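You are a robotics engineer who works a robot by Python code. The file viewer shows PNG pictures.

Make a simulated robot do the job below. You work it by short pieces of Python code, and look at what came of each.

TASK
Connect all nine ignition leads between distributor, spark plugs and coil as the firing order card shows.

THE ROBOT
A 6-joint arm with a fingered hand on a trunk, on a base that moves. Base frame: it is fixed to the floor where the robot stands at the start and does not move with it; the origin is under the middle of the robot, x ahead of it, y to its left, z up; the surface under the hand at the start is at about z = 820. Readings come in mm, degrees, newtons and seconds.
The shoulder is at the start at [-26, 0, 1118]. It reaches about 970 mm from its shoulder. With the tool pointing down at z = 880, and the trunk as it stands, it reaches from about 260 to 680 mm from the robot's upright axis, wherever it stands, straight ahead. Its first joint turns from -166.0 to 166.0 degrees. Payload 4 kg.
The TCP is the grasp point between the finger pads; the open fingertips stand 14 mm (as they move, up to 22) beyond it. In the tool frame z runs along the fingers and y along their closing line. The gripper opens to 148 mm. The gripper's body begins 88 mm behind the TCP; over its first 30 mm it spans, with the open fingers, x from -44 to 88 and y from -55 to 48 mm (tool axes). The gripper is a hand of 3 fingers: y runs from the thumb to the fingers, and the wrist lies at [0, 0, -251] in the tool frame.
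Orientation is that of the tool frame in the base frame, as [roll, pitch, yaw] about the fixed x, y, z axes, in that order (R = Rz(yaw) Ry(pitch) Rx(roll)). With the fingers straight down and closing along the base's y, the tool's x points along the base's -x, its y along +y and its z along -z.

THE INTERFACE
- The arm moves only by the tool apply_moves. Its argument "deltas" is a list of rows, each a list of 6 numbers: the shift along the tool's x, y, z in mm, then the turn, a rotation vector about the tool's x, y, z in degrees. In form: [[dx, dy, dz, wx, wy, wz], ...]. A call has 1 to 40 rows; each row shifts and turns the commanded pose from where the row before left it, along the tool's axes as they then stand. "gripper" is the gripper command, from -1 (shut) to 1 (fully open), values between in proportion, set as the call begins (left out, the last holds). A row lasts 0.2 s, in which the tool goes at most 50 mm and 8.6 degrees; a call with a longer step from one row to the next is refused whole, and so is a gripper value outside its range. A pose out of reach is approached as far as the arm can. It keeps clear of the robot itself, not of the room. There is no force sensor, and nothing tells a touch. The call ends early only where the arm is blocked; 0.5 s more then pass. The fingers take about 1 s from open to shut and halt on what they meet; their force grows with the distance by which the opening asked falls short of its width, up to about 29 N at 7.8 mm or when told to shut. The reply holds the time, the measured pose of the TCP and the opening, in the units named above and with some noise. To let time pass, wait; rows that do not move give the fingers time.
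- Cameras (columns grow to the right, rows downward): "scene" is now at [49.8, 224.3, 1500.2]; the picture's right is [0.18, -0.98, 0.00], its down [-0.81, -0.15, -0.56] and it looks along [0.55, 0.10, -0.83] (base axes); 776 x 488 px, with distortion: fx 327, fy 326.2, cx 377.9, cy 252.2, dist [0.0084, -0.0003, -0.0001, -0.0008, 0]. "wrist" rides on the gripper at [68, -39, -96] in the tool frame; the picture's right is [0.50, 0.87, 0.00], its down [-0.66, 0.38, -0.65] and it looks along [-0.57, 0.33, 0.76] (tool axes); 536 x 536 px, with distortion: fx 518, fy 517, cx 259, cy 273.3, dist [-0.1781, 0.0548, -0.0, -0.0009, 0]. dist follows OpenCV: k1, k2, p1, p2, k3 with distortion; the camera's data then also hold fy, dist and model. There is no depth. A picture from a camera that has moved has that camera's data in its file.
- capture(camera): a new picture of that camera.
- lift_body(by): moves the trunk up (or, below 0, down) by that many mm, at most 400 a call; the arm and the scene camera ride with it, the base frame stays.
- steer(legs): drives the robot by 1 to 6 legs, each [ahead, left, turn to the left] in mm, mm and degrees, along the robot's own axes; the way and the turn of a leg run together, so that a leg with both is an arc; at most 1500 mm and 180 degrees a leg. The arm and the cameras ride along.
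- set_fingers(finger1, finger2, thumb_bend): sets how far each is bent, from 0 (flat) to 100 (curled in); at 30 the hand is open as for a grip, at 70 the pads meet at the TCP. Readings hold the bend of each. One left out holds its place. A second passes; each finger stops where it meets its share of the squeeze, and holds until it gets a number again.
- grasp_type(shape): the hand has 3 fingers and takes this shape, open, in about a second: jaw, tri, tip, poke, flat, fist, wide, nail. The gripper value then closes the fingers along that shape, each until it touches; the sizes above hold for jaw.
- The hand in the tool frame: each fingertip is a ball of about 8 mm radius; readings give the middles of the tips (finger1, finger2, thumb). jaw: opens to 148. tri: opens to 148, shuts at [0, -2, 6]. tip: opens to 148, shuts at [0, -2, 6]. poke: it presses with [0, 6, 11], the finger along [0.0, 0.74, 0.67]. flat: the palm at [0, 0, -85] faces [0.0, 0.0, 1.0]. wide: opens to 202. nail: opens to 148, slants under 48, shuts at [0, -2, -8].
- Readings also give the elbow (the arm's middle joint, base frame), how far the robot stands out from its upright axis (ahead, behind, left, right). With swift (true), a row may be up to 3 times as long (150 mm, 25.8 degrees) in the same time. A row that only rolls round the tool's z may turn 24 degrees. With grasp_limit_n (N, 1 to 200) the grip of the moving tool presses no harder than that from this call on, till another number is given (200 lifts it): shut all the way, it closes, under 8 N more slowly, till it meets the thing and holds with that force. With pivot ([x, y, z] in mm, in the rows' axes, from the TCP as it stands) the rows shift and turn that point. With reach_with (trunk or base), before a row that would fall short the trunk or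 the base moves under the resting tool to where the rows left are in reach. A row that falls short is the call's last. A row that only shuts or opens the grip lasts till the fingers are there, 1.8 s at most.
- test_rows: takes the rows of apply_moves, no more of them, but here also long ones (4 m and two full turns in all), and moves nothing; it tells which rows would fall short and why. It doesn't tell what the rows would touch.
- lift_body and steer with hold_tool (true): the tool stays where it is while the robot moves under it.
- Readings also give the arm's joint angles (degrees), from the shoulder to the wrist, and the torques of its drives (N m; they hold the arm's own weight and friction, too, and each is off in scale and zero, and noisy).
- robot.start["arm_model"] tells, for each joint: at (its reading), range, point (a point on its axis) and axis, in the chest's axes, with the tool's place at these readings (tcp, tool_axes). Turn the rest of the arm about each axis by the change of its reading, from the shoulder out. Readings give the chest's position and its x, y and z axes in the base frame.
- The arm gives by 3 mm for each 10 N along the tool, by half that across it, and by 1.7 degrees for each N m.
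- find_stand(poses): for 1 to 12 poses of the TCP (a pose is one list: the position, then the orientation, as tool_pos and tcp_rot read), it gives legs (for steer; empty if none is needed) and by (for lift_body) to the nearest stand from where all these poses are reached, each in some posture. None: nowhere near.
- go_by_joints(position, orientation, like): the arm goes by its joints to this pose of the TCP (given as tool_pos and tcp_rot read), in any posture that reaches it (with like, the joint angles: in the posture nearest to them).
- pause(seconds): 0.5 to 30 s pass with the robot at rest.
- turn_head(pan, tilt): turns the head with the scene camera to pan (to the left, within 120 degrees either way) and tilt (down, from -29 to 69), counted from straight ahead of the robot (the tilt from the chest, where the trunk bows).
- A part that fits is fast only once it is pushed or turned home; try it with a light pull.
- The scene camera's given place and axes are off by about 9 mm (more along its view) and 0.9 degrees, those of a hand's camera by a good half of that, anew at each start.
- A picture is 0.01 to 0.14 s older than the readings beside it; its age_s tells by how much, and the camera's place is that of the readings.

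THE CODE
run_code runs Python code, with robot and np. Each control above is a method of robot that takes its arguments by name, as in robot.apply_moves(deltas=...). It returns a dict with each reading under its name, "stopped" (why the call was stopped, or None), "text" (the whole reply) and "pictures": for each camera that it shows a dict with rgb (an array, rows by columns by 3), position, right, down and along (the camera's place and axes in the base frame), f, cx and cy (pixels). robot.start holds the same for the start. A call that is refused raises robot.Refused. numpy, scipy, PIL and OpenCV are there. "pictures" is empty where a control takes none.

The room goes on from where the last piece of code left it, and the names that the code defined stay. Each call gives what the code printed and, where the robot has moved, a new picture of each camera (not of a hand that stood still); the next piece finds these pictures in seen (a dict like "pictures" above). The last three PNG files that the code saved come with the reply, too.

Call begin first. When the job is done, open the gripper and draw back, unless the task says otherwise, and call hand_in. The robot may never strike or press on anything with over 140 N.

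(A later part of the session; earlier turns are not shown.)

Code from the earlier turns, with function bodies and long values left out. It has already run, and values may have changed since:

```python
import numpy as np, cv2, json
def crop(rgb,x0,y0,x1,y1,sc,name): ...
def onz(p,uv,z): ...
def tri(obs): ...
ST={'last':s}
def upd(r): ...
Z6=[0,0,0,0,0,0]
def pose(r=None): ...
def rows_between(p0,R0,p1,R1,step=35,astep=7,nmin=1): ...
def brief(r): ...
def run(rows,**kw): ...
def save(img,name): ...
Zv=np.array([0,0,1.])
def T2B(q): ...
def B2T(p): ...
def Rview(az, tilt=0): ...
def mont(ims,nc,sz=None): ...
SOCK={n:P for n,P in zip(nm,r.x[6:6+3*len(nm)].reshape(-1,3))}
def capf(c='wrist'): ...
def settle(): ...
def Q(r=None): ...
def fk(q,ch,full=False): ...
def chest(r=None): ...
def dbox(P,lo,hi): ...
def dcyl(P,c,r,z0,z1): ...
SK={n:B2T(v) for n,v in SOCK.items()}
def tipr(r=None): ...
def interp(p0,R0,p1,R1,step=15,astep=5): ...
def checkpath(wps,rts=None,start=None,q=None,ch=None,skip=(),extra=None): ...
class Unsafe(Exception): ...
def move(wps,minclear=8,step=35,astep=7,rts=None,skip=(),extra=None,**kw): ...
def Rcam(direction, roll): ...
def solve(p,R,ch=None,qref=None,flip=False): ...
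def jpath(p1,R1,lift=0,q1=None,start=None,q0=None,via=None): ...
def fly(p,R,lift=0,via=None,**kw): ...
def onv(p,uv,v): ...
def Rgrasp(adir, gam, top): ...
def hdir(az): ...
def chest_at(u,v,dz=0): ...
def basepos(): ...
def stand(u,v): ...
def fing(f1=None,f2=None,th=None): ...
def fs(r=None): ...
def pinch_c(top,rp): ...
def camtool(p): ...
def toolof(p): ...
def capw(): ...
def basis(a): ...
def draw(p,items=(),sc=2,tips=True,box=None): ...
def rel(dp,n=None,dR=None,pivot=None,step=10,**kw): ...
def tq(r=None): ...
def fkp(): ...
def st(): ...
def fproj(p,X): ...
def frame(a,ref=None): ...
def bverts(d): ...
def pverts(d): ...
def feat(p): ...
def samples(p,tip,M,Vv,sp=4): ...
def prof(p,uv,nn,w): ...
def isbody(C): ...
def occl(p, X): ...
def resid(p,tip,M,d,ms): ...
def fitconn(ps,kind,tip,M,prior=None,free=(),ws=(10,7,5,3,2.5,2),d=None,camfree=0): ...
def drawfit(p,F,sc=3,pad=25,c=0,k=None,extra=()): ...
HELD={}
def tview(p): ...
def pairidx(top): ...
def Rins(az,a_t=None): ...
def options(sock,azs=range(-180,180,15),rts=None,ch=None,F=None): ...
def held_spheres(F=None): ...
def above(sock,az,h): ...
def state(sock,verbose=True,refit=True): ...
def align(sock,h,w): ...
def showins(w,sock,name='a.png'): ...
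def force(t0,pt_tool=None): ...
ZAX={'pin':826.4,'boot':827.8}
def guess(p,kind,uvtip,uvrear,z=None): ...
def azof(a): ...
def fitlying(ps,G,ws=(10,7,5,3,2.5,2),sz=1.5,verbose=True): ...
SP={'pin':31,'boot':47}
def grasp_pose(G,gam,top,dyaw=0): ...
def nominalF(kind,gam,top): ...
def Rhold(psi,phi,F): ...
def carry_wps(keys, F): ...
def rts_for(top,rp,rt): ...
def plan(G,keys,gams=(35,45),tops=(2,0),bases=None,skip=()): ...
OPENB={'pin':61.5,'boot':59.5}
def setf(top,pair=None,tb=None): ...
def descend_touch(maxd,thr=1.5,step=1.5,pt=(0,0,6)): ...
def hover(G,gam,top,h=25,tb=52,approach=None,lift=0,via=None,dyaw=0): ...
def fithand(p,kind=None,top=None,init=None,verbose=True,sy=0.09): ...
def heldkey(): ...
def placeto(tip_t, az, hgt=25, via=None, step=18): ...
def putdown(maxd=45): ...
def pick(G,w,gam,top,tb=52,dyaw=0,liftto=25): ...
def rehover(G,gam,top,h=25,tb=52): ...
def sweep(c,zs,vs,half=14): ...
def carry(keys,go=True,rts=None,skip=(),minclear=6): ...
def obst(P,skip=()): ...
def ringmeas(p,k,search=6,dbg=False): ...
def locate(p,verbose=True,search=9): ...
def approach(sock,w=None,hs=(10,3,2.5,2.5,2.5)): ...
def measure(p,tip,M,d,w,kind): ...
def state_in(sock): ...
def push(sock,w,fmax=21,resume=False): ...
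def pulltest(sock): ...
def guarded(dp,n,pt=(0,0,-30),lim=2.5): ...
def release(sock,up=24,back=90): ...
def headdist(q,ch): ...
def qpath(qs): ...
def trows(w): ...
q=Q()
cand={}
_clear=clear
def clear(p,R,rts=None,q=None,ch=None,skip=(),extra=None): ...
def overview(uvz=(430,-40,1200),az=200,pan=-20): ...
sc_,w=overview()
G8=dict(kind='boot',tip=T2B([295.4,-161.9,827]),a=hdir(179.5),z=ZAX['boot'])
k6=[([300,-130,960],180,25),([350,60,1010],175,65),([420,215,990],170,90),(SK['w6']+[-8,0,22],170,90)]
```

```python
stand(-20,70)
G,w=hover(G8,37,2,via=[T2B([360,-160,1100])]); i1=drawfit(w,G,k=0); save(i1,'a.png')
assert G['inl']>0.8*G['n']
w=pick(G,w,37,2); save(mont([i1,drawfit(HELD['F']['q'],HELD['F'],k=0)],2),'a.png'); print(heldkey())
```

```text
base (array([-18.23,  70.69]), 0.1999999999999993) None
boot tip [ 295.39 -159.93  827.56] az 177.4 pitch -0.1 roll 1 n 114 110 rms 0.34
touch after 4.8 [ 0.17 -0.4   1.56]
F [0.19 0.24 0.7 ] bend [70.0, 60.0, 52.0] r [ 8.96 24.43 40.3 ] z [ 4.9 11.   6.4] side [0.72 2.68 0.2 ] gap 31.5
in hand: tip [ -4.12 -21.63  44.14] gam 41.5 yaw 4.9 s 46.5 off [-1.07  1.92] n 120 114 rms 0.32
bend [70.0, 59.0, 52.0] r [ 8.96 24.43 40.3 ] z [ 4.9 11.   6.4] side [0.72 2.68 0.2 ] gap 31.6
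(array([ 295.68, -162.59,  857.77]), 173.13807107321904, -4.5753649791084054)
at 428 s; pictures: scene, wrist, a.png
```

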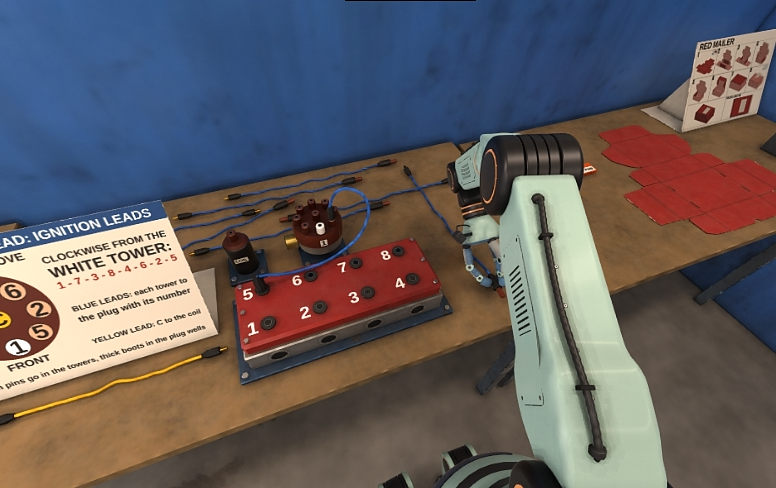

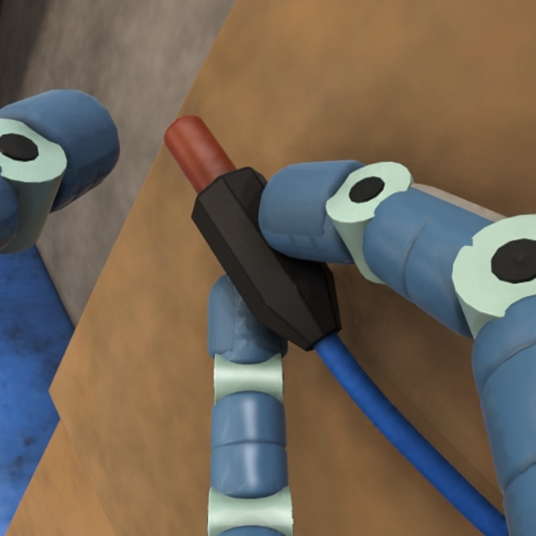

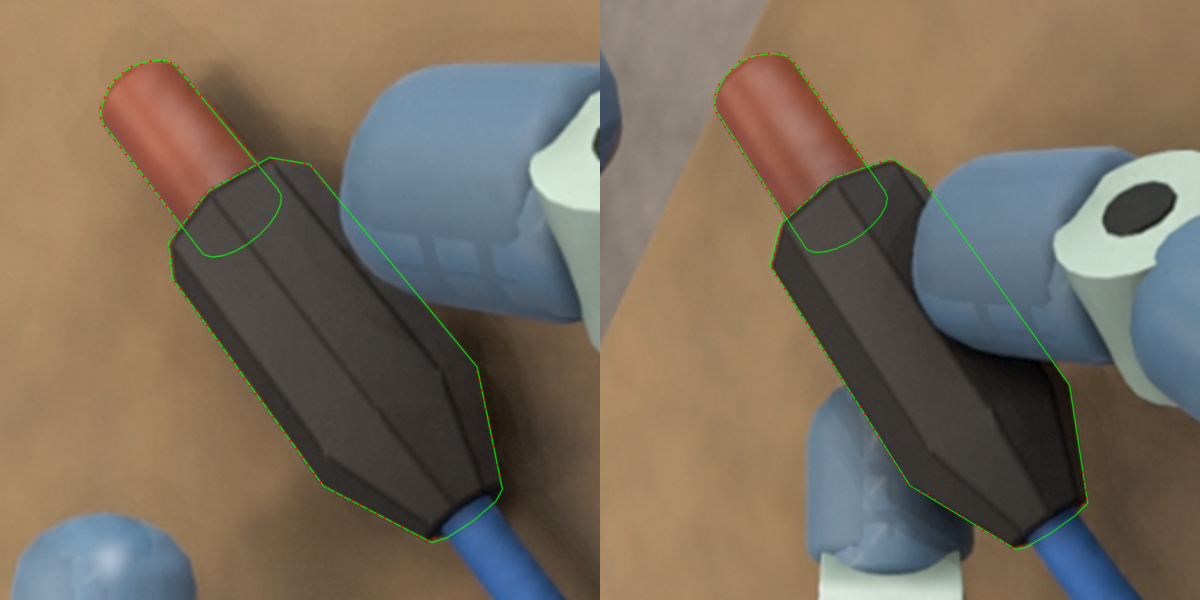

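```python
STAGES={'pin':[64.5,66.5,68.8],'boot':[63.3,65.3,67.6]}
def pick(G,w,gam,top,tb=52,dyaw=0,liftto=25):
    kind=G['kind']; p,R=grasp_pose(G,gam,top,dyaw); setf(top,OPENB[kind],None)
    dR=R@w['cR'].T; d=p-w['cp']; c=checkpath([(pose()[0]+d,R)],skip=('table',)); assert c['clear'][0]>0,c
    h0=8
    rel(d+Zv*max(h0,-d[2]-6),dR=dR); rel(Zv*(h0-max(h0,-d[2]-6)),step=5); settle()
    dd,Fo,t0=descend_touch(15,thr=1.0,step=1.2); print('touch after',dd,Fo)
    if dd is None: raise Unsafe('no touch')
    c=np.cos(np.radians(gam))/0.82
    for k,b in enumerate(STAGES[kind]):
        v=[b]*3; v[top]=None; fing(*v); Fo=force(t0,(0,0,6)); print(' stage',b,'r',tipr()[pairidx(top)],'Fz %.1f'%Fo[2])
        if k==0:
            ex=np.clip((2.5-Fo[2])/2.2,0,2.2*c)+(0.8*c if Fo[2]<0.5 else 0)
            if ex>0.3: rel([0,0,-ex]); settle()
    settle()
    HELD.clear(); HELD.update(kind=kind,top=top,s=SP[kind]+1,g=gam-2)
    rel([0,0,8],n=3); rel([0,0,liftto-8],step=8); settle()
    w=capw(); HELD['F']=fithand(w); fs(); return w
def relook(k,kind,ws=(18,14,10,7,5,3,2.5,2)):
    w=capw(); G=dict(kind=kind,tip=T2B([k[0][0],k[0][1],ZAX[kind]]),a=hdir(k[1]),z=ZAX[kind]); return fitlying([w],G,ws=ws),w
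k=heldkey(); putdown(); HELD.pop('F'); G,w=relook(k,'boot')
G,w=rehover(G,36,2); i1=drawfit(w,G,k=0); assert G['inl']>0.8*G['n']
w=pick(G,w,36,2); save(mont([i1,drawfit(HELD['F']['q'],HELD['F'],k=0)],2),'a.png'); print(heldkey())
```

```text
put down 7.5 [ 0.56 -0.19  2.28]
boot tip [ 295.6  -162.32  827.28] az 174.5 pitch -0.2 roll 1 n 110 109 rms 0.24
boot tip [ 295.37 -161.61  827.03] az 174.6 pitch 0.0 roll 1 n 112 108 rms 0.33
touch after 6.0 [-0.46  0.25  1.09]
 stage 63.3 r [17.84 20.61] Fz -0.1
 stage 65.3 r [14.4  22.69] Fz 1.5
 stage 67.6 r [17.76 16.56] Fz 1.4
in hand: tip [  5.57 -16.36  51.29] gam 33.0 yaw 8.5 s 50.2 off [-0.4   2.02] n 128 124 rms 0.33
bend [63.0, 65.0, 52.0] r [17.75 16.56 40.3 ] z [8.8 8.2 6.4] side [3.95 2.52 0.2 ] gap 40.3
(array([ 293.99, -154.98,  850.15]), 165.39373375708004, 2.7544239483027013)
at 456 s; pictures: scene, wrist, a.png
```

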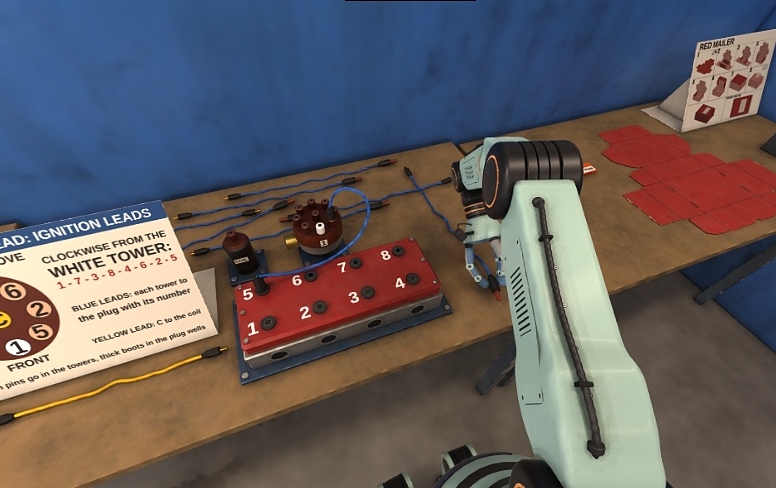

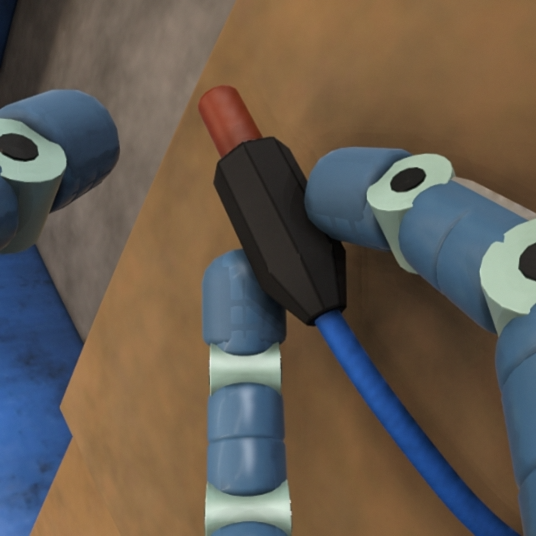

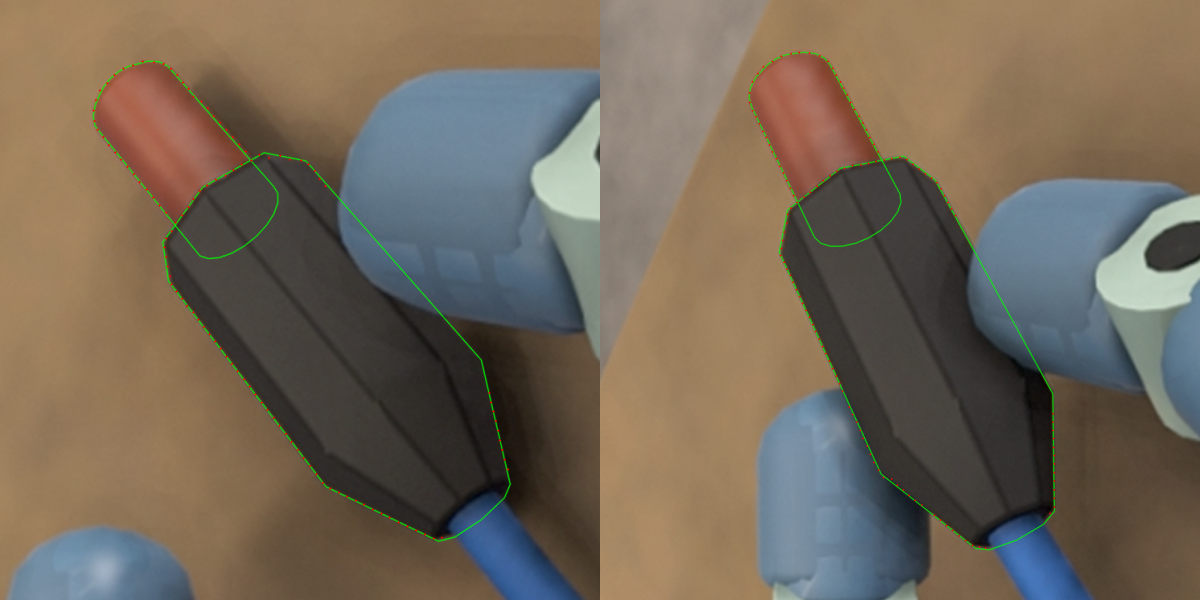

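```python
setf(2,None,61.5)
k6=[([295,-130,960],170,25),([340,60,1000],168,65),([400,220,985],162,90),(SK['w6']+[-12,0,20],160,90)]
carry(k6); w=state('w6'); save(draw(w,[('ring',SOCK[k],7.1) for k in SOCK if k[0]=='w']),'a.png'); fs()
```

```text
{'ok': True, 'qm': 16.8, 'clear': (20.0, 'w6', 43), 'q': array([-33.08,  13.63, 122.07, -66.94,  33.57,  93.47]), 'dq': np.float64(6.7)}
every row is in reach
fingertips at the last pose, as now bent (base frame): [[380.0, 344.0, 994.0], [377.0, 313.0, 995.0], [349.0, 324.0, 978.0]]
locate ['w6', 'w8'] shift [-0.34  0.22 -0.47] res 0.13
in hand: tip [ 23.57 -33.74  11.74] gam 87.0 yaw 29.7 s 49.1 off [0.37 1.81] n 127 104 rms 0.64
tip-sock (u,v,z) [-43.95  26.4   41.03] tilt [-36.8   28.81]
bend [63.0, 66.0, 61.0] r [18.81 14.04 24.4 ] z [8.1 7.3 5.7] side [6.58 5.68 0.2 ] gap 27.2
at 464 s; pictures: scene, wrist, a.png
```

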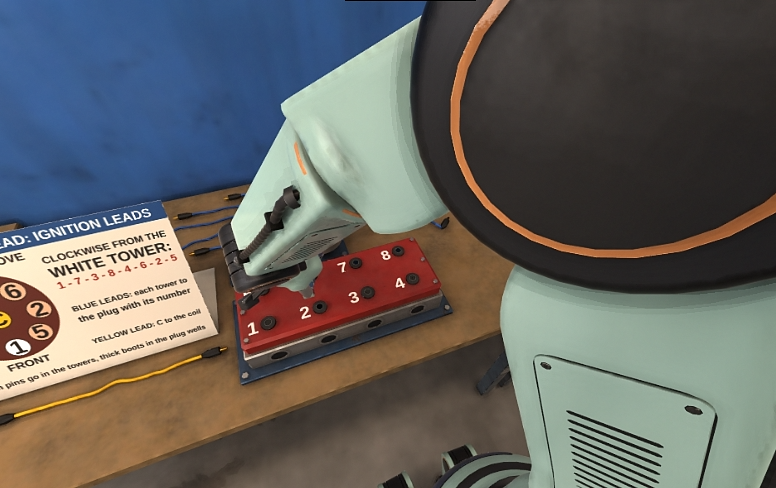

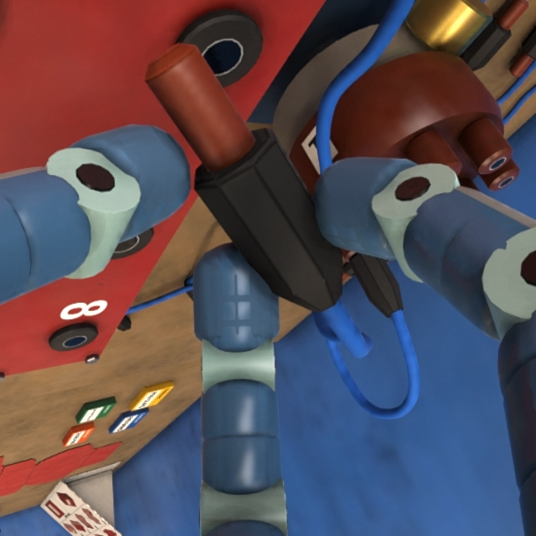

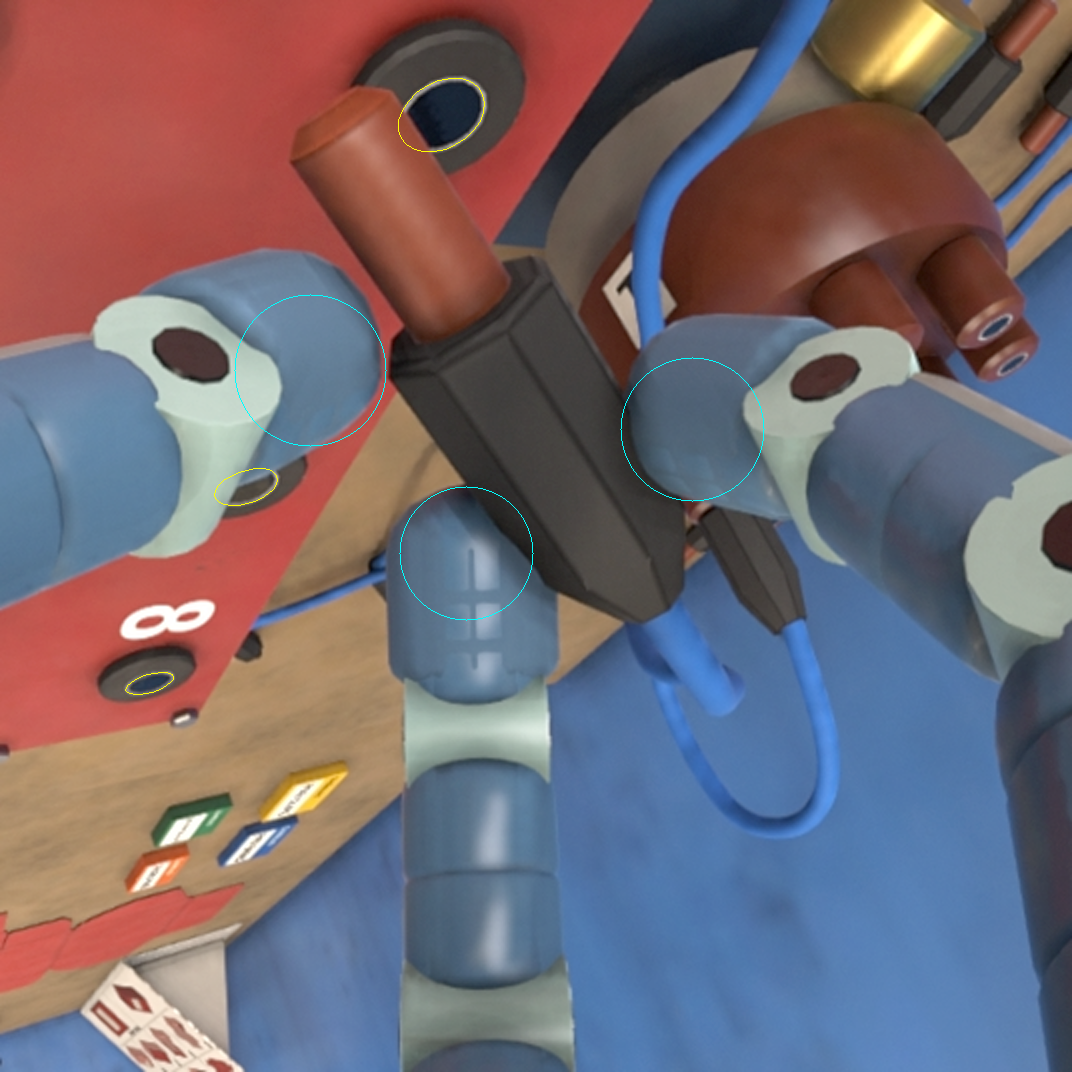

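```python
print(tq(),Q())
p,R=pose(); move([(p+T2B([-30,-60,30]),R),(p+T2B([-50,-200,30]),R)],step=20,extra=held_spheres()); settle()
w=capw(); HELD['F']=fithand(w,init=HELD['F']); print(heldkey())
s_=capf('scene'); crop(s_['rgb'],200,130,560,380,3.5,'a.png')
```

```text
[ -0.56 -13.97  -6.53  -0.37   0.27  -0.04] [-33.   13.7 121.8 -67.   33.3  93.6]
in hand: tip [ 21.43 -35.28   9.9 ] gam 89.8 yaw 26.7 s 49.3 off [-0.03  2.27] n 123 109 rms 0.51
(array([358.46,  57.05, 996.19]), 150.09831323462953, 33.45388767905547)
at 467 s; pictures: scene, wrist, a.png
```

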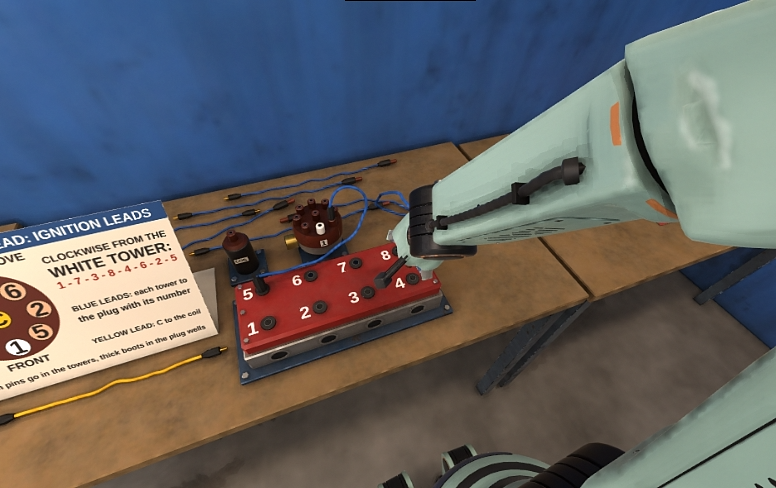

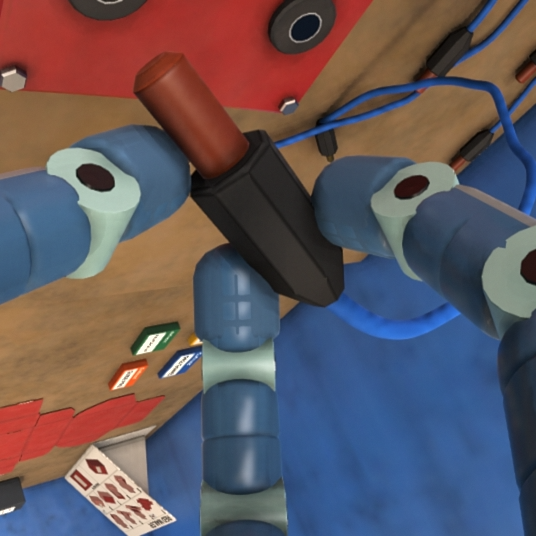

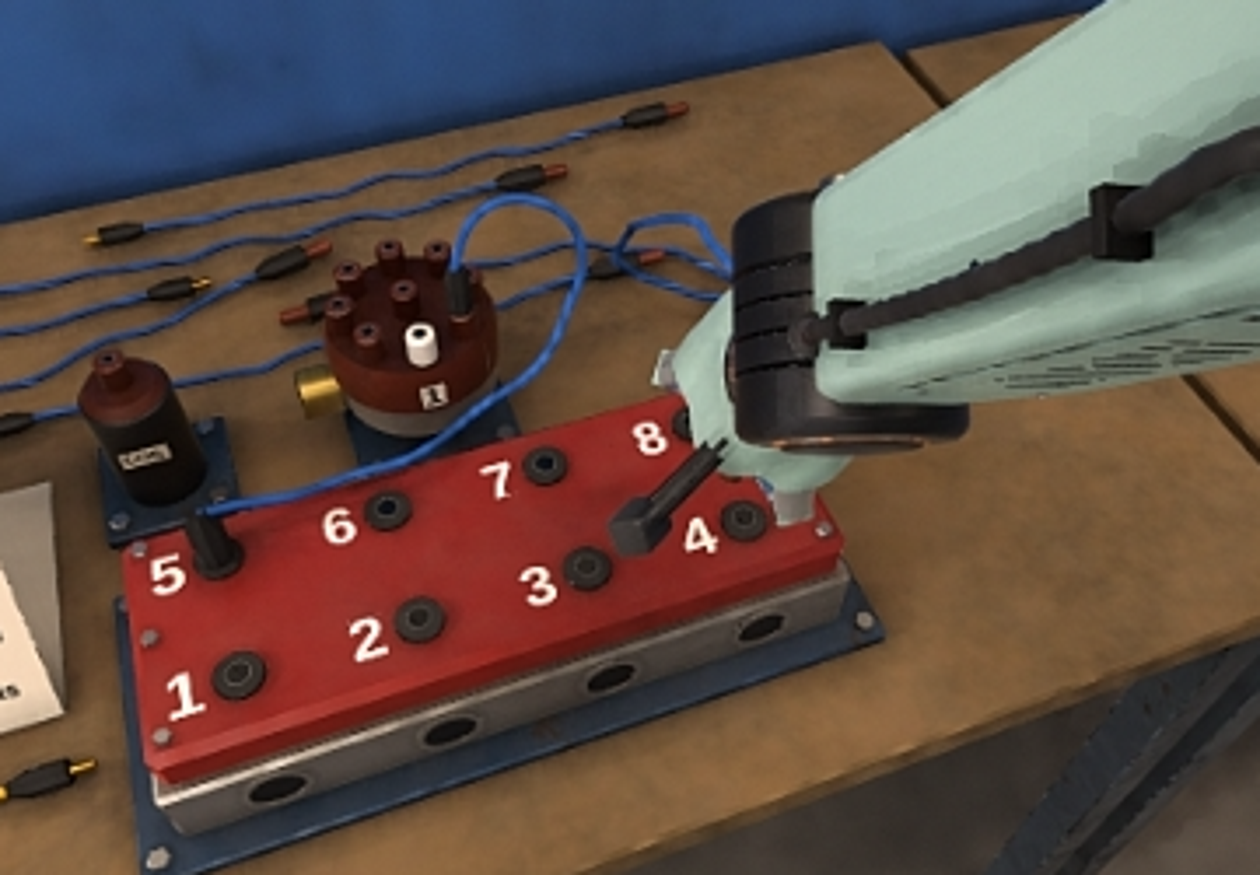

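```python
def Rlevel(psi):
    F=HELD['F']; pr=np.array(ST['last']['fingertips'])[pairidx(HELD['top'])]; lat=pr[0]-pr[1]; a=F['a']; lat=lat-a*(lat@a); lat/=np.linalg.norm(lat)
    dn=np.cross(a,lat); dn*=np.sign(dn[2]); h=hdir(psi)
    return np.array([h,-Zv,np.cross(h,-Zv)]).T@np.array([a,dn,np.cross(a,dn)])
def laydown(tip_uv,psi,via=None):
    R=Rlevel(psi); F=HELD['F']; p=T2B(list(tip_uv)+[ZAX[F['kind']]+30])-R@F['tip']
    move(jpath(p,R,via=via),step=20,astep=6,extra=held_spheres()); settle()
    HELD['F']=fithand(capw(),init=HELD['F']); k=heldkey(); kind=HELD['kind']; putdown(); HELD.pop('F'); return relook(k,kind)
G8,w=laydown([290,-150],178,via=[T2B([370,-130,1030])]); save(drawfit(w,G8,k=0),'b.png')
p,R=pose(); rel([0,0,90],step=25)
sc_,w=overview(uvz=(400,-230,1180))
```

```text
in hand: tip [ 20.47 -35.29  14.75] gam 83.6 yaw 25.6 s 49.3 off [-0.06  2.39] n 129 118 rms 0.50
put down 4.5 [ 0.06 -0.77  3.53]
boot tip [ 293.9  -160.5   828.21] az -168.7 pitch 1.0 roll -11 n 41 21 rms 1.15
at 491 s; pictures: scene, wrist, b.png, a.png
```

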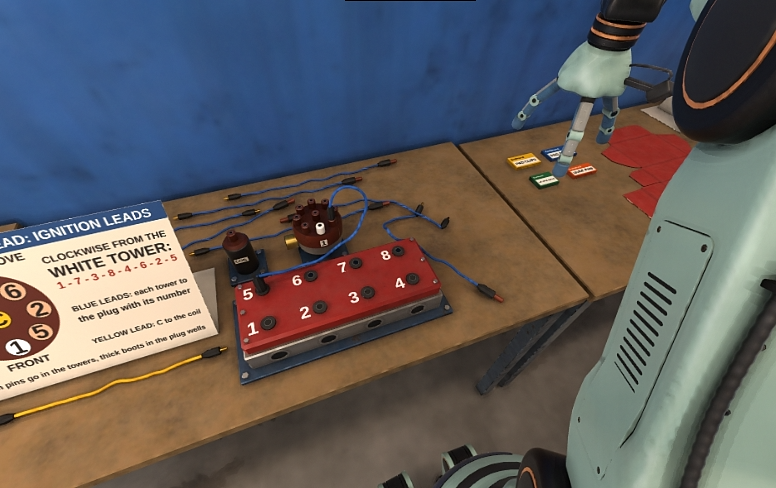

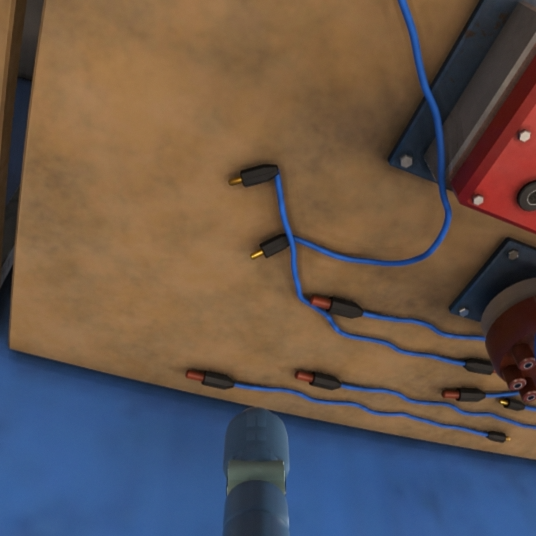

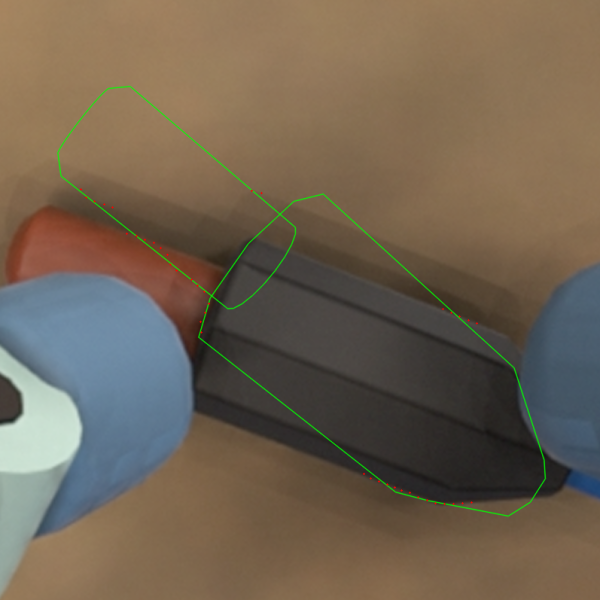

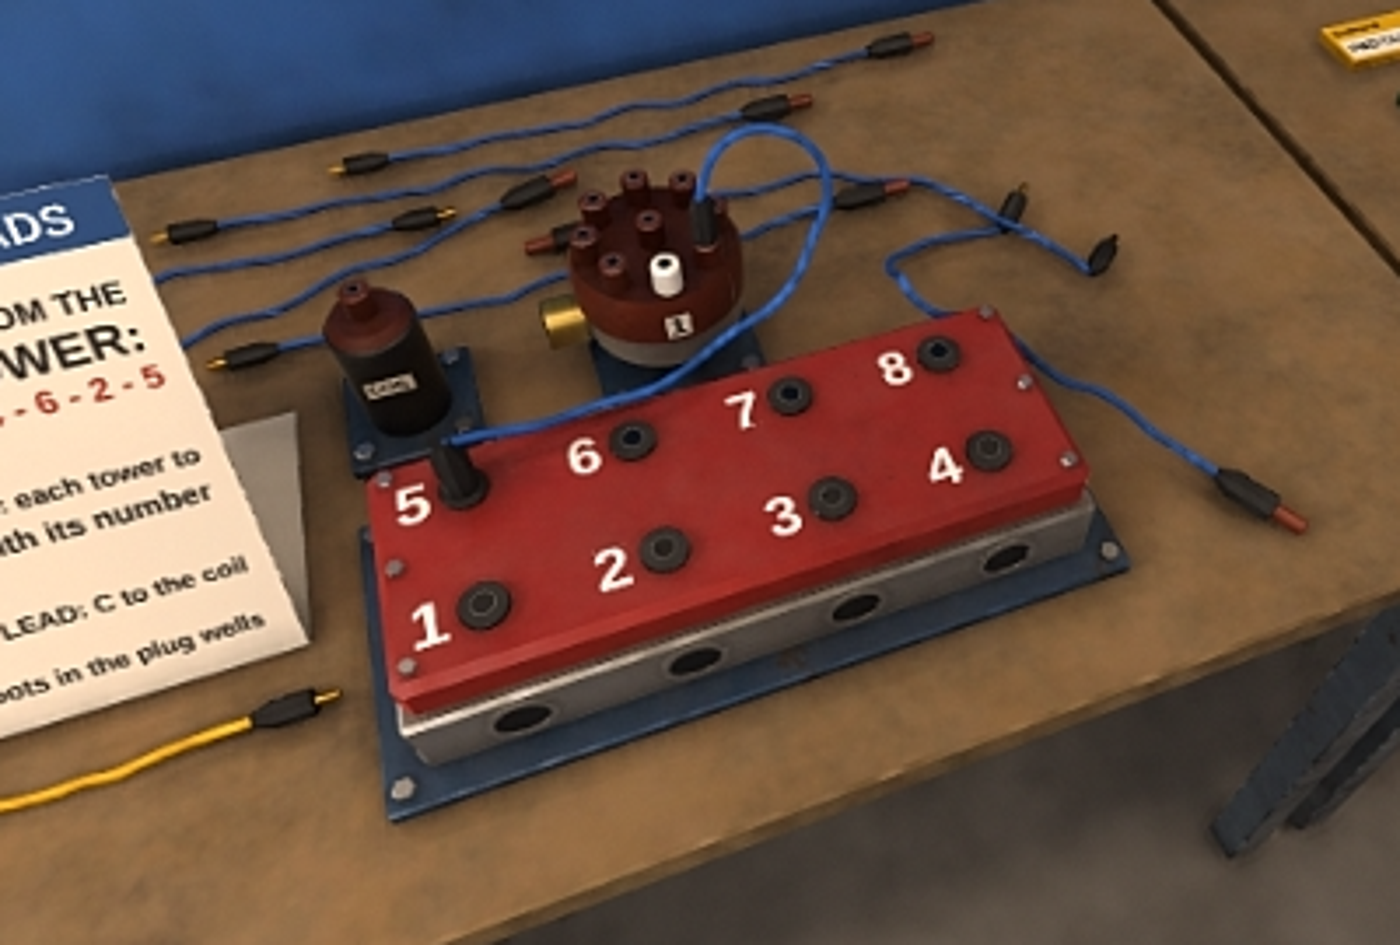

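```python
G=guess(w,'pin',(230,183),(279,171)); G=fitlying([w],G,ws=(5,3,2,2)); G5=G
Gx=guess(w,'pin',(251,257),(291,238)); Gx=fitlying([w],Gx,ws=(5,3,2,2))
for uv in [(292,245),(303,298),(340,333),(400,262),(448,210)]: print(B2T(onz(w,uv,823)))
kt6=[([660,-120,950],-45,30),([660,40,1040],-45,75),(SK['t6']+[5,-8,25],-45,90)]
plan(G5,kt6,gams=(35,40),bases=[(115,20),(115,120),(115,220)])
```

```text
pin tip [ 589.6 -190.5  826.1] az -51.5 pitch -1.3 roll -5 n 30 27 rms 0.51
pin tip [ 667.94 -137.42  826.35] az -37.4 pitch -0.1 roll 0 n 23 17 rms 0.74
[ 641.32 -101.24  823.  ]
[709.41 -58.41 823.  ]
[749.27  10.28 823.  ]
[620.98  22.03 823.  ]
[541.02  34.28 823.  ]
(115, 20) 35 2 pick [   4.   42.  129. -132.   54.   -0.] (-1.4, 'engine', 38) | carry True 15.7 (7.4, 'engine', 38) 13.8 [  -1.   46.   56.   24.   95. -137.]
(115, 20) 35 0 pick [   4.   42.  129. -132.   54. -120.] (-1.4, 'engine', 38) | carry False -89.0 (7.4, 'engine', 38) 13.8 [  -1.   46.   56.   24.   95. -257.]
(115, 20) 40 2 pick [   5.   40.  128. -131.   47.   -3.] (14.7, 'engine', 38) | carry True 15.0 (23.4, 'engine', 38) 14.5 [  -0.   50.   51.   28.  100. -137.]
(115, 20) 40 0 pick [   5.   40.  128. -131.   47. -123.] (14.7, 'engine', 38) | carry False -90.8 (23.4, 'engine', 38) 14.5 [  -0.   50.   51.   28.  100. -257.]
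(115, 120) 35 2 pick [  18.   43.  126. -146.   50.    0.] (-1.4, 'engine', 38) | carry True 15.7 (7.4, 'engine', 38) 20.7 [   8.   48.   54.   22.   99. -145.]
(115, 120) 35 0 pick [  18.   43.  126. -146.   50. -120.] (-1.4, 'engine', 38) | carry False -98.7 (7.4, 'engine', 38) 20.7 [   8.   48.   54.   22.   99. -265.]
(115, 120) 40 2 pick [  20.   41.  124. -146.   42.   -2.] (14.7, 'engine', 38) | carry True 9.8 (23.4, 'engine', 38) 22.5 [   9.   52.   48.   24.  105. -144.]
(115, 120) 40 0 pick [  20.   41.  124. -146.   42. -122.] (14.7, 'engine', 38) | carry False -100.4 (23.4, 'engine', 38) 22.5 [   9.   52.   48.   24.  105. -264.]
(115, 220) 35 2 pick [  31.   45.  118. -159.   44.    0.] (-1.4, 'engine', 38) | carry True 5.2 (7.4, 'engine', 38) 37.9 [  16.   53.   44.   19.  107. -151.]
(115, 220) 35 0 pick [  31.   45.  118. -159.   44. -120.] (-1.4, 'engine', 38) | carry False -108.2 (7.4, 'engine', 38) 38.0 [  16.   53.   44.   19.  107. -271.]
(115, 220) 40 2 pick [  32.   44.  116. -159.   36.   -1.] (14.7, 'engine', 38) | carry False 0.0 (23.4, 'engine', 38) 39.4 [  17.   58.   35.   22.  114. -150.]
(115, 220) 40 0 pick [  32.   44.  116. -159.   36. -121.] (14.7, 'engine', 38) | carry False -109.9 (23.4, 'engine', 38) 39.4 [  17.   58.   35.   22.  114. -270.]
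at 491 s; pictures: none, as the robot has not moved
```

```python
stand(110,-20)
G,w=hover(G5,42,2,via=[T2B([560,-170,1100])]); save(drawfit(w,G,k=0),'a.png'); brief(ST['last'])
```

```text
base (array([112.73, -27.78]), 0.1999999999999993) None
pin tip [ 592.08 -188.74  826.27] az -51.8 pitch -0.7 roll 3 n 113 105 rms 0.41
t 501.0 pos [593.8, -31.3, 862.8] rot [-132.3, 0.3, -128.0] J [0.1, 34.4, 0.0, 129.1, -122.0, 42.8, -9.3] stop None
at 501 s; pictures: scene, wrist, a.png
```

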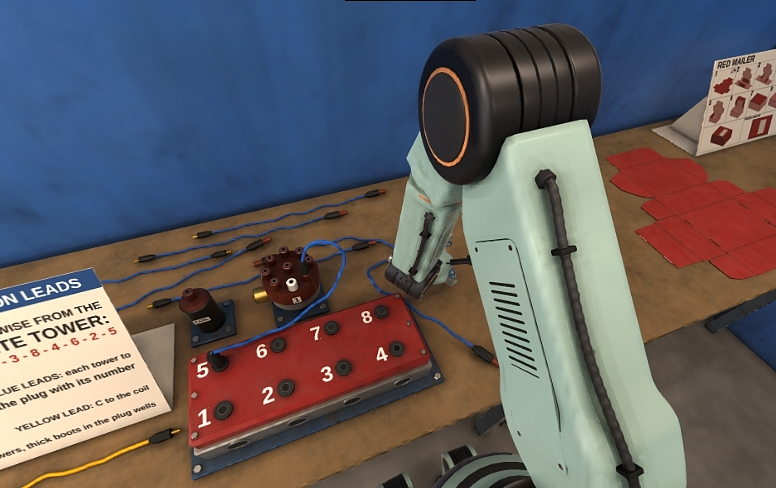

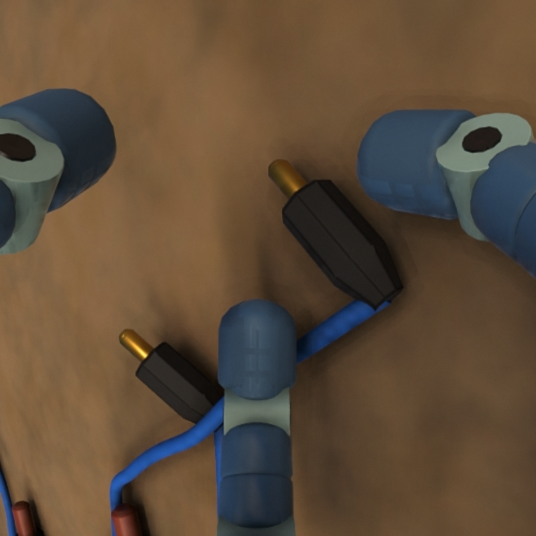

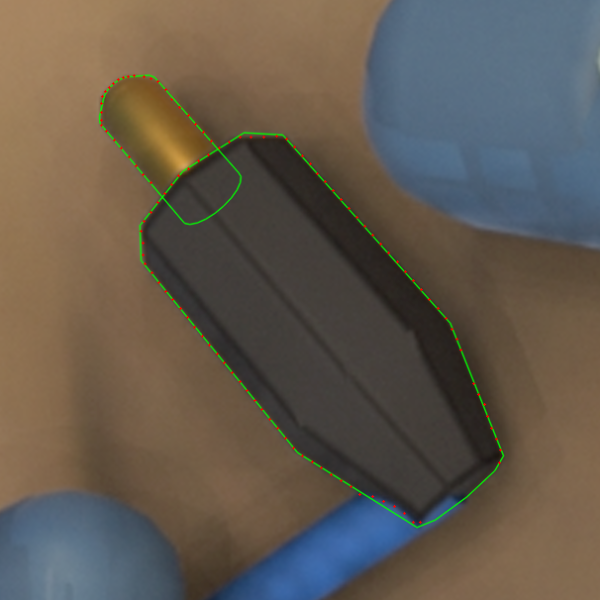

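```python
PRE={'pin':63.6,'boot':62.3}; CLOSEB={'pin':70,'boot':69}
def pick(G,w,gam,top,tb=52,dyaw=0,liftto=25):
    kind=G['kind']; p,R=grasp_pose(G,gam,top,dyaw); setf(top,OPENB[kind],None)
    dR=R@w['cR'].T; d=p-w['cp']; c=checkpath([(pose()[0]+d,R)],skip=('table',)); assert c['clear'][0]>0,c
    h0=6.5
    rel(d+Zv*max(h0,-d[2]-6),dR=dR); rel(Zv*(h0-max(h0,-d[2]-6)),step=5); settle()
    v=[PRE[kind]]*3; v[top]=None; fing(*v); settle(); r0=tipr()[pairidx(top)]
    dd,Fo,t0=descend_touch(14,thr=0.9,step=1.0); print('pre',r0,'touch after',dd,Fo,tipr()[pairidx(top)])
    if dd is None: raise Unsafe('no touch')
    if Fo[2]>1.5: rel([0,0,float(min(1,(Fo[2]-1)/2.2))]); settle()
    v=[CLOSEB[kind]]*3; v[top]=None; fing(*v); settle(); print('Fz %.1f'%force(t0,(0,0,6))[2],end=' '); fs()
    HELD.clear(); HELD.update(kind=kind,top=top,s=SP[kind]+1,g=gam-2)
    rel([0,0,8],n=3); rel([0,0,liftto-8],step=8); settle()
    w=capw(); HELD['F']=fithand(w); fs(); return w
def showheld(name='a.png'):
    im=drawfit(HELD['F']['q'],HELD['F'],k=0)
    if name: save(im,name)
    return im
w=pick(G,w,42,2); showheld(); print(heldkey())
```

```text
pre [20.47 20.86] touch after 5.0 [-0.09  0.44  1.48] [20.47 20.03]
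Fz -0.2 bend [65.0, 65.0, 51.0] r [14.75 14.38 42.1 ] z [ 8.6 10.3  5.5] side [-2.86  2.3  -0.1 ] gap 33.1
in hand: tip [ -2.51 -20.14  25.15] gam 58.5 yaw -5.8 s 29.8 off [0.17 0.21] n 95 82 rms 0.73
bend [65.0, 65.0, 51.0] r [14.75 14.38 42.1 ] z [ 8.6 10.3  5.5] side [-2.86  2.3  -0.1 ] gap 33.2
(array([ 592.93, -189.7 ,  864.24]), -47.15790287759283, -16.373609401960195)
at 515 s; pictures: scene, wrist, a.png
```

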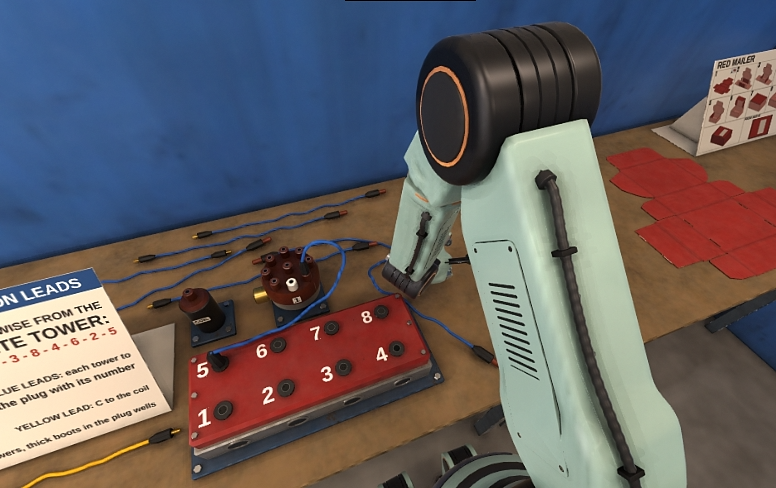

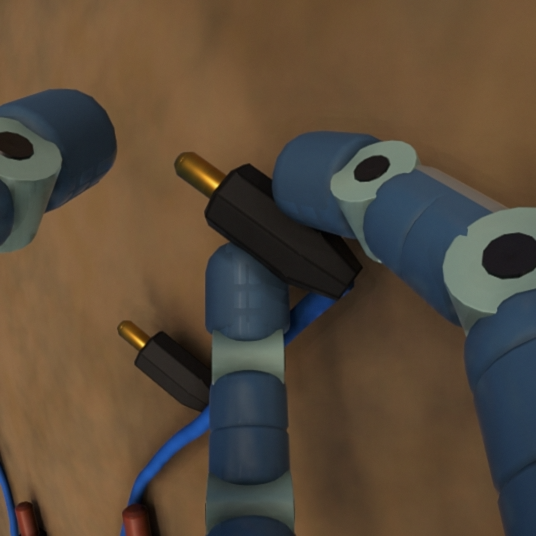

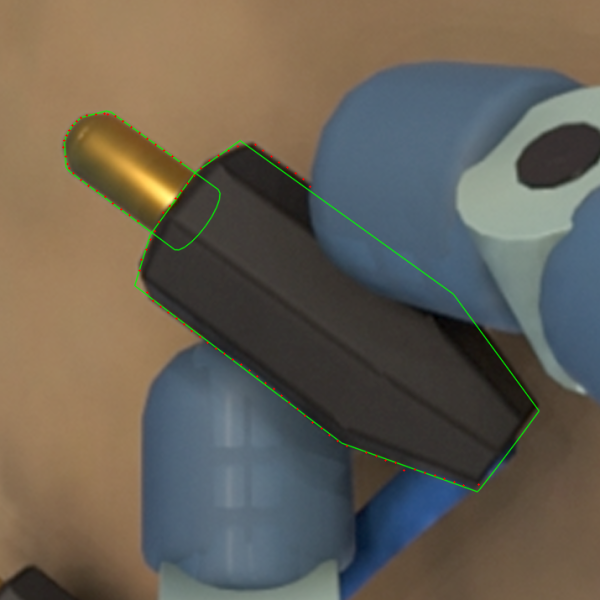

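```python
rel([0,0,30],step=10)
G,w=laydown([735,-285],-85,via=[T2B([650,-230,930])]); save(drawfit(w,G,k=0),'a.png')
```

```text
in hand: tip [ -2.16 -20.45  25.06] gam 59.7 yaw -4.7 s 30.1 off [0.05 0.52] n 99 88 rms 0.68
put down 4.5 [-0.04  0.01  1.59]
pin tip [ 736.07 -286.61  825.97] az -83.8 pitch -1.5 roll 1 n 90 87 rms 0.25
at 529 s; pictures: scene, wrist, a.png
```

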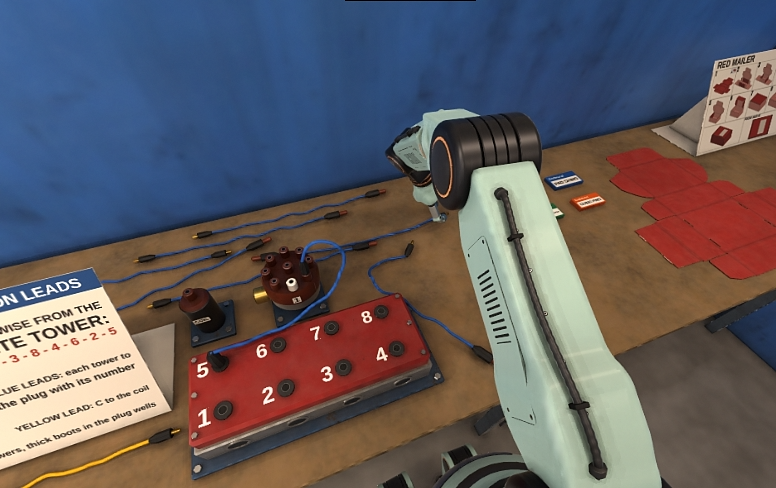

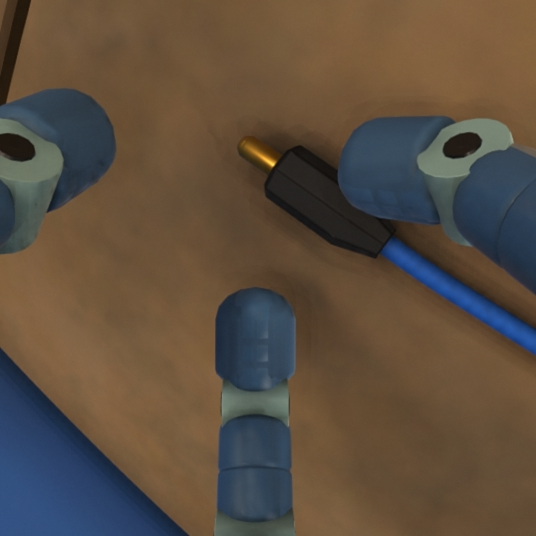

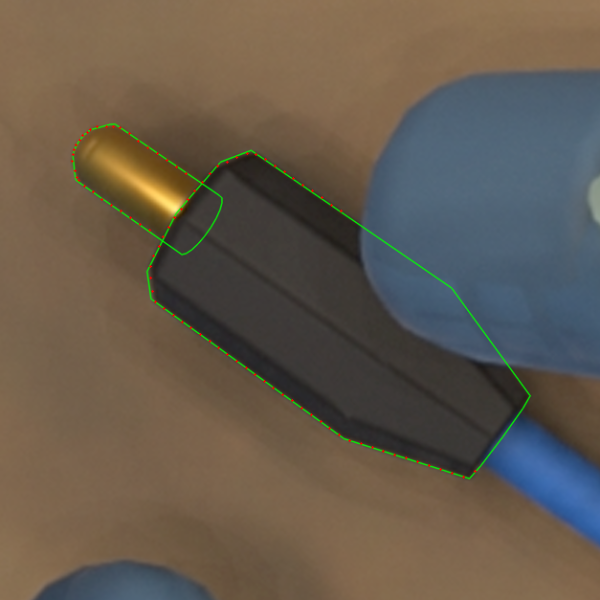

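```python
SP['pin']=32.5
G,w=rehover(G,33,2); assert G['inl']>0.8*G['n']
w=pick(G,w,33,2); showheld(); print(heldkey()); options('t6',azs=range(-120,30,15),rts=[15,15,24])
```

```text
pin tip [ 734.51 -288.27  826.99] az -84.3 pitch -0.2 roll 2 n 93 93 rms 0.23
pre [21.52 20.68] touch after 6.0 [-0.07  0.05  1.64] [19.91 20.75]
Fz -0.2 bend [65.0, 65.0, 51.0] r [15.29 16.4  42.1 ] z [9.4 8.4 5.5] side [-1.32  1.39 -0.1 ] gap 35.6
in hand: tip [ -0.06 -10.18  36.18] gam 35.1 yaw 0.4 s 32.1 off [0.24 1.85] n 88 87 rms 0.24
bend [65.0, 64.0, 51.0] r [15.29 16.4  42.1 ] z [9.4 8.4 5.5] side [-1.32  1.39 -0.1 ] gap 35.6
(array([ 736.24, -288.52,  853.63]), -84.5588039883978, -2.1267815980932046)
-120 [  -4.   23.  109.   59.   33. -105.] qm 38 (2.8, 't2', 16)
-105 [  -2.   27.  101.   51.   45. -111.] qm 46 (10.1, 't2', 16)
-90 [  -1.   32.   92.   44.   56. -117.] qm 55 (12.7, 'dist', 16)
-75 [  -2.   37.   81.   37.   67. -122.] qm 48 (14.0, 'dist', 16)
-60 [  -3.   43.   69.   31.   79. -129.] qm 36 (14.8, 't2', 0)
-45 [  -5.   49.   57.   26.   90. -136.] qm 25 (15.3, 'dist', 16)
-30 [  -8.   56.   43.   20.  101. -144.] qm 14 (14.9, 'dist', 16)
at 547 s; pictures: scene, wrist, a.png
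```

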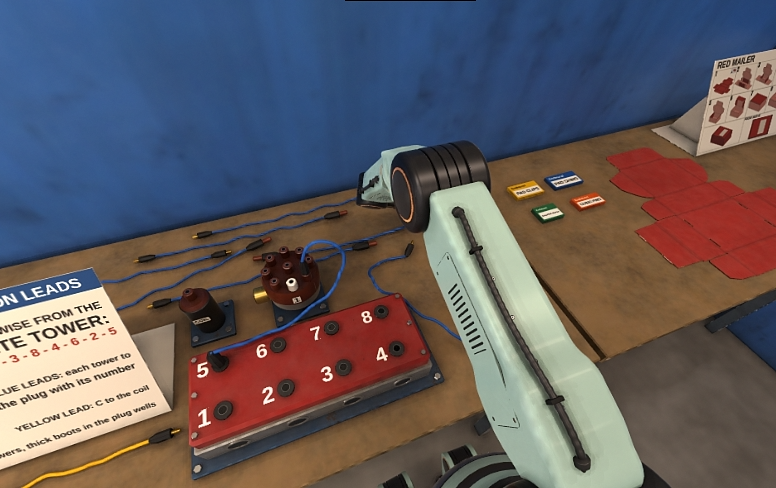

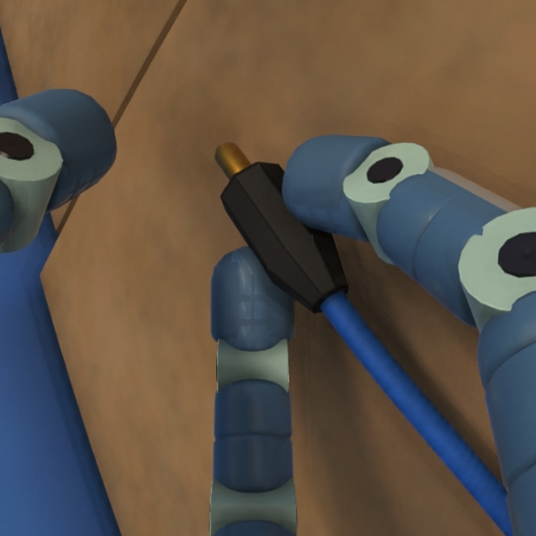

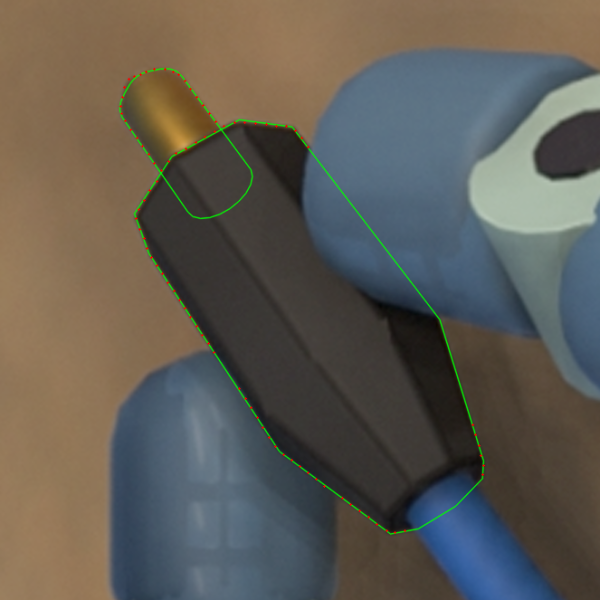

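```python
setf(2,None,61.5)
kt6=[([735,-230,960],-80,25),([725,-60,1030],-70,65),([700,110,1020],-60,88),(SK['t6']+[0,0,22],-58,90)]
carry(kt6); w=state('t6'); save(draw(w,[('ring',SOCK[k],4.65) for k in SOCK if k[0]=='t']),'a.png'); fs()
```

```text
{'ok': True, 'qm': 16.3, 'clear': (22.0, 't6', 43), 'q': array([  -3.34,   41.45,   66.26,   30.18,   83.64, -127.6 ]), 'dq': np.float64(4.9)}
every row is in reach
fingertips at the last pose, as now bent (base frame): [[578.0, 279.0, 1009.0], [598.0, 300.0, 1009.0], [608.0, 270.0, 993.0]]
locate ['t2', 't4', 't6'] shift [-0.77  0.62 -0.05] res 1.02
in hand: tip [ -3.6  -14.54  33.17] gam 35.6 yaw -6.9 s 32.4 off [ 0.09 -2.14] n 32 18 rms 1.03
tip-sock (u,v,z) [ 6.07 -2.79 21.48] tilt [6.63 3.28]
bend [65.0, 65.0, 61.0] r [14.93 15.26 24.7 ] z [8.4 8.1 6.1] side [-2.73  0.96  0.2 ] gap 18.4
at 556 s; pictures: scene, wrist, a.png
```

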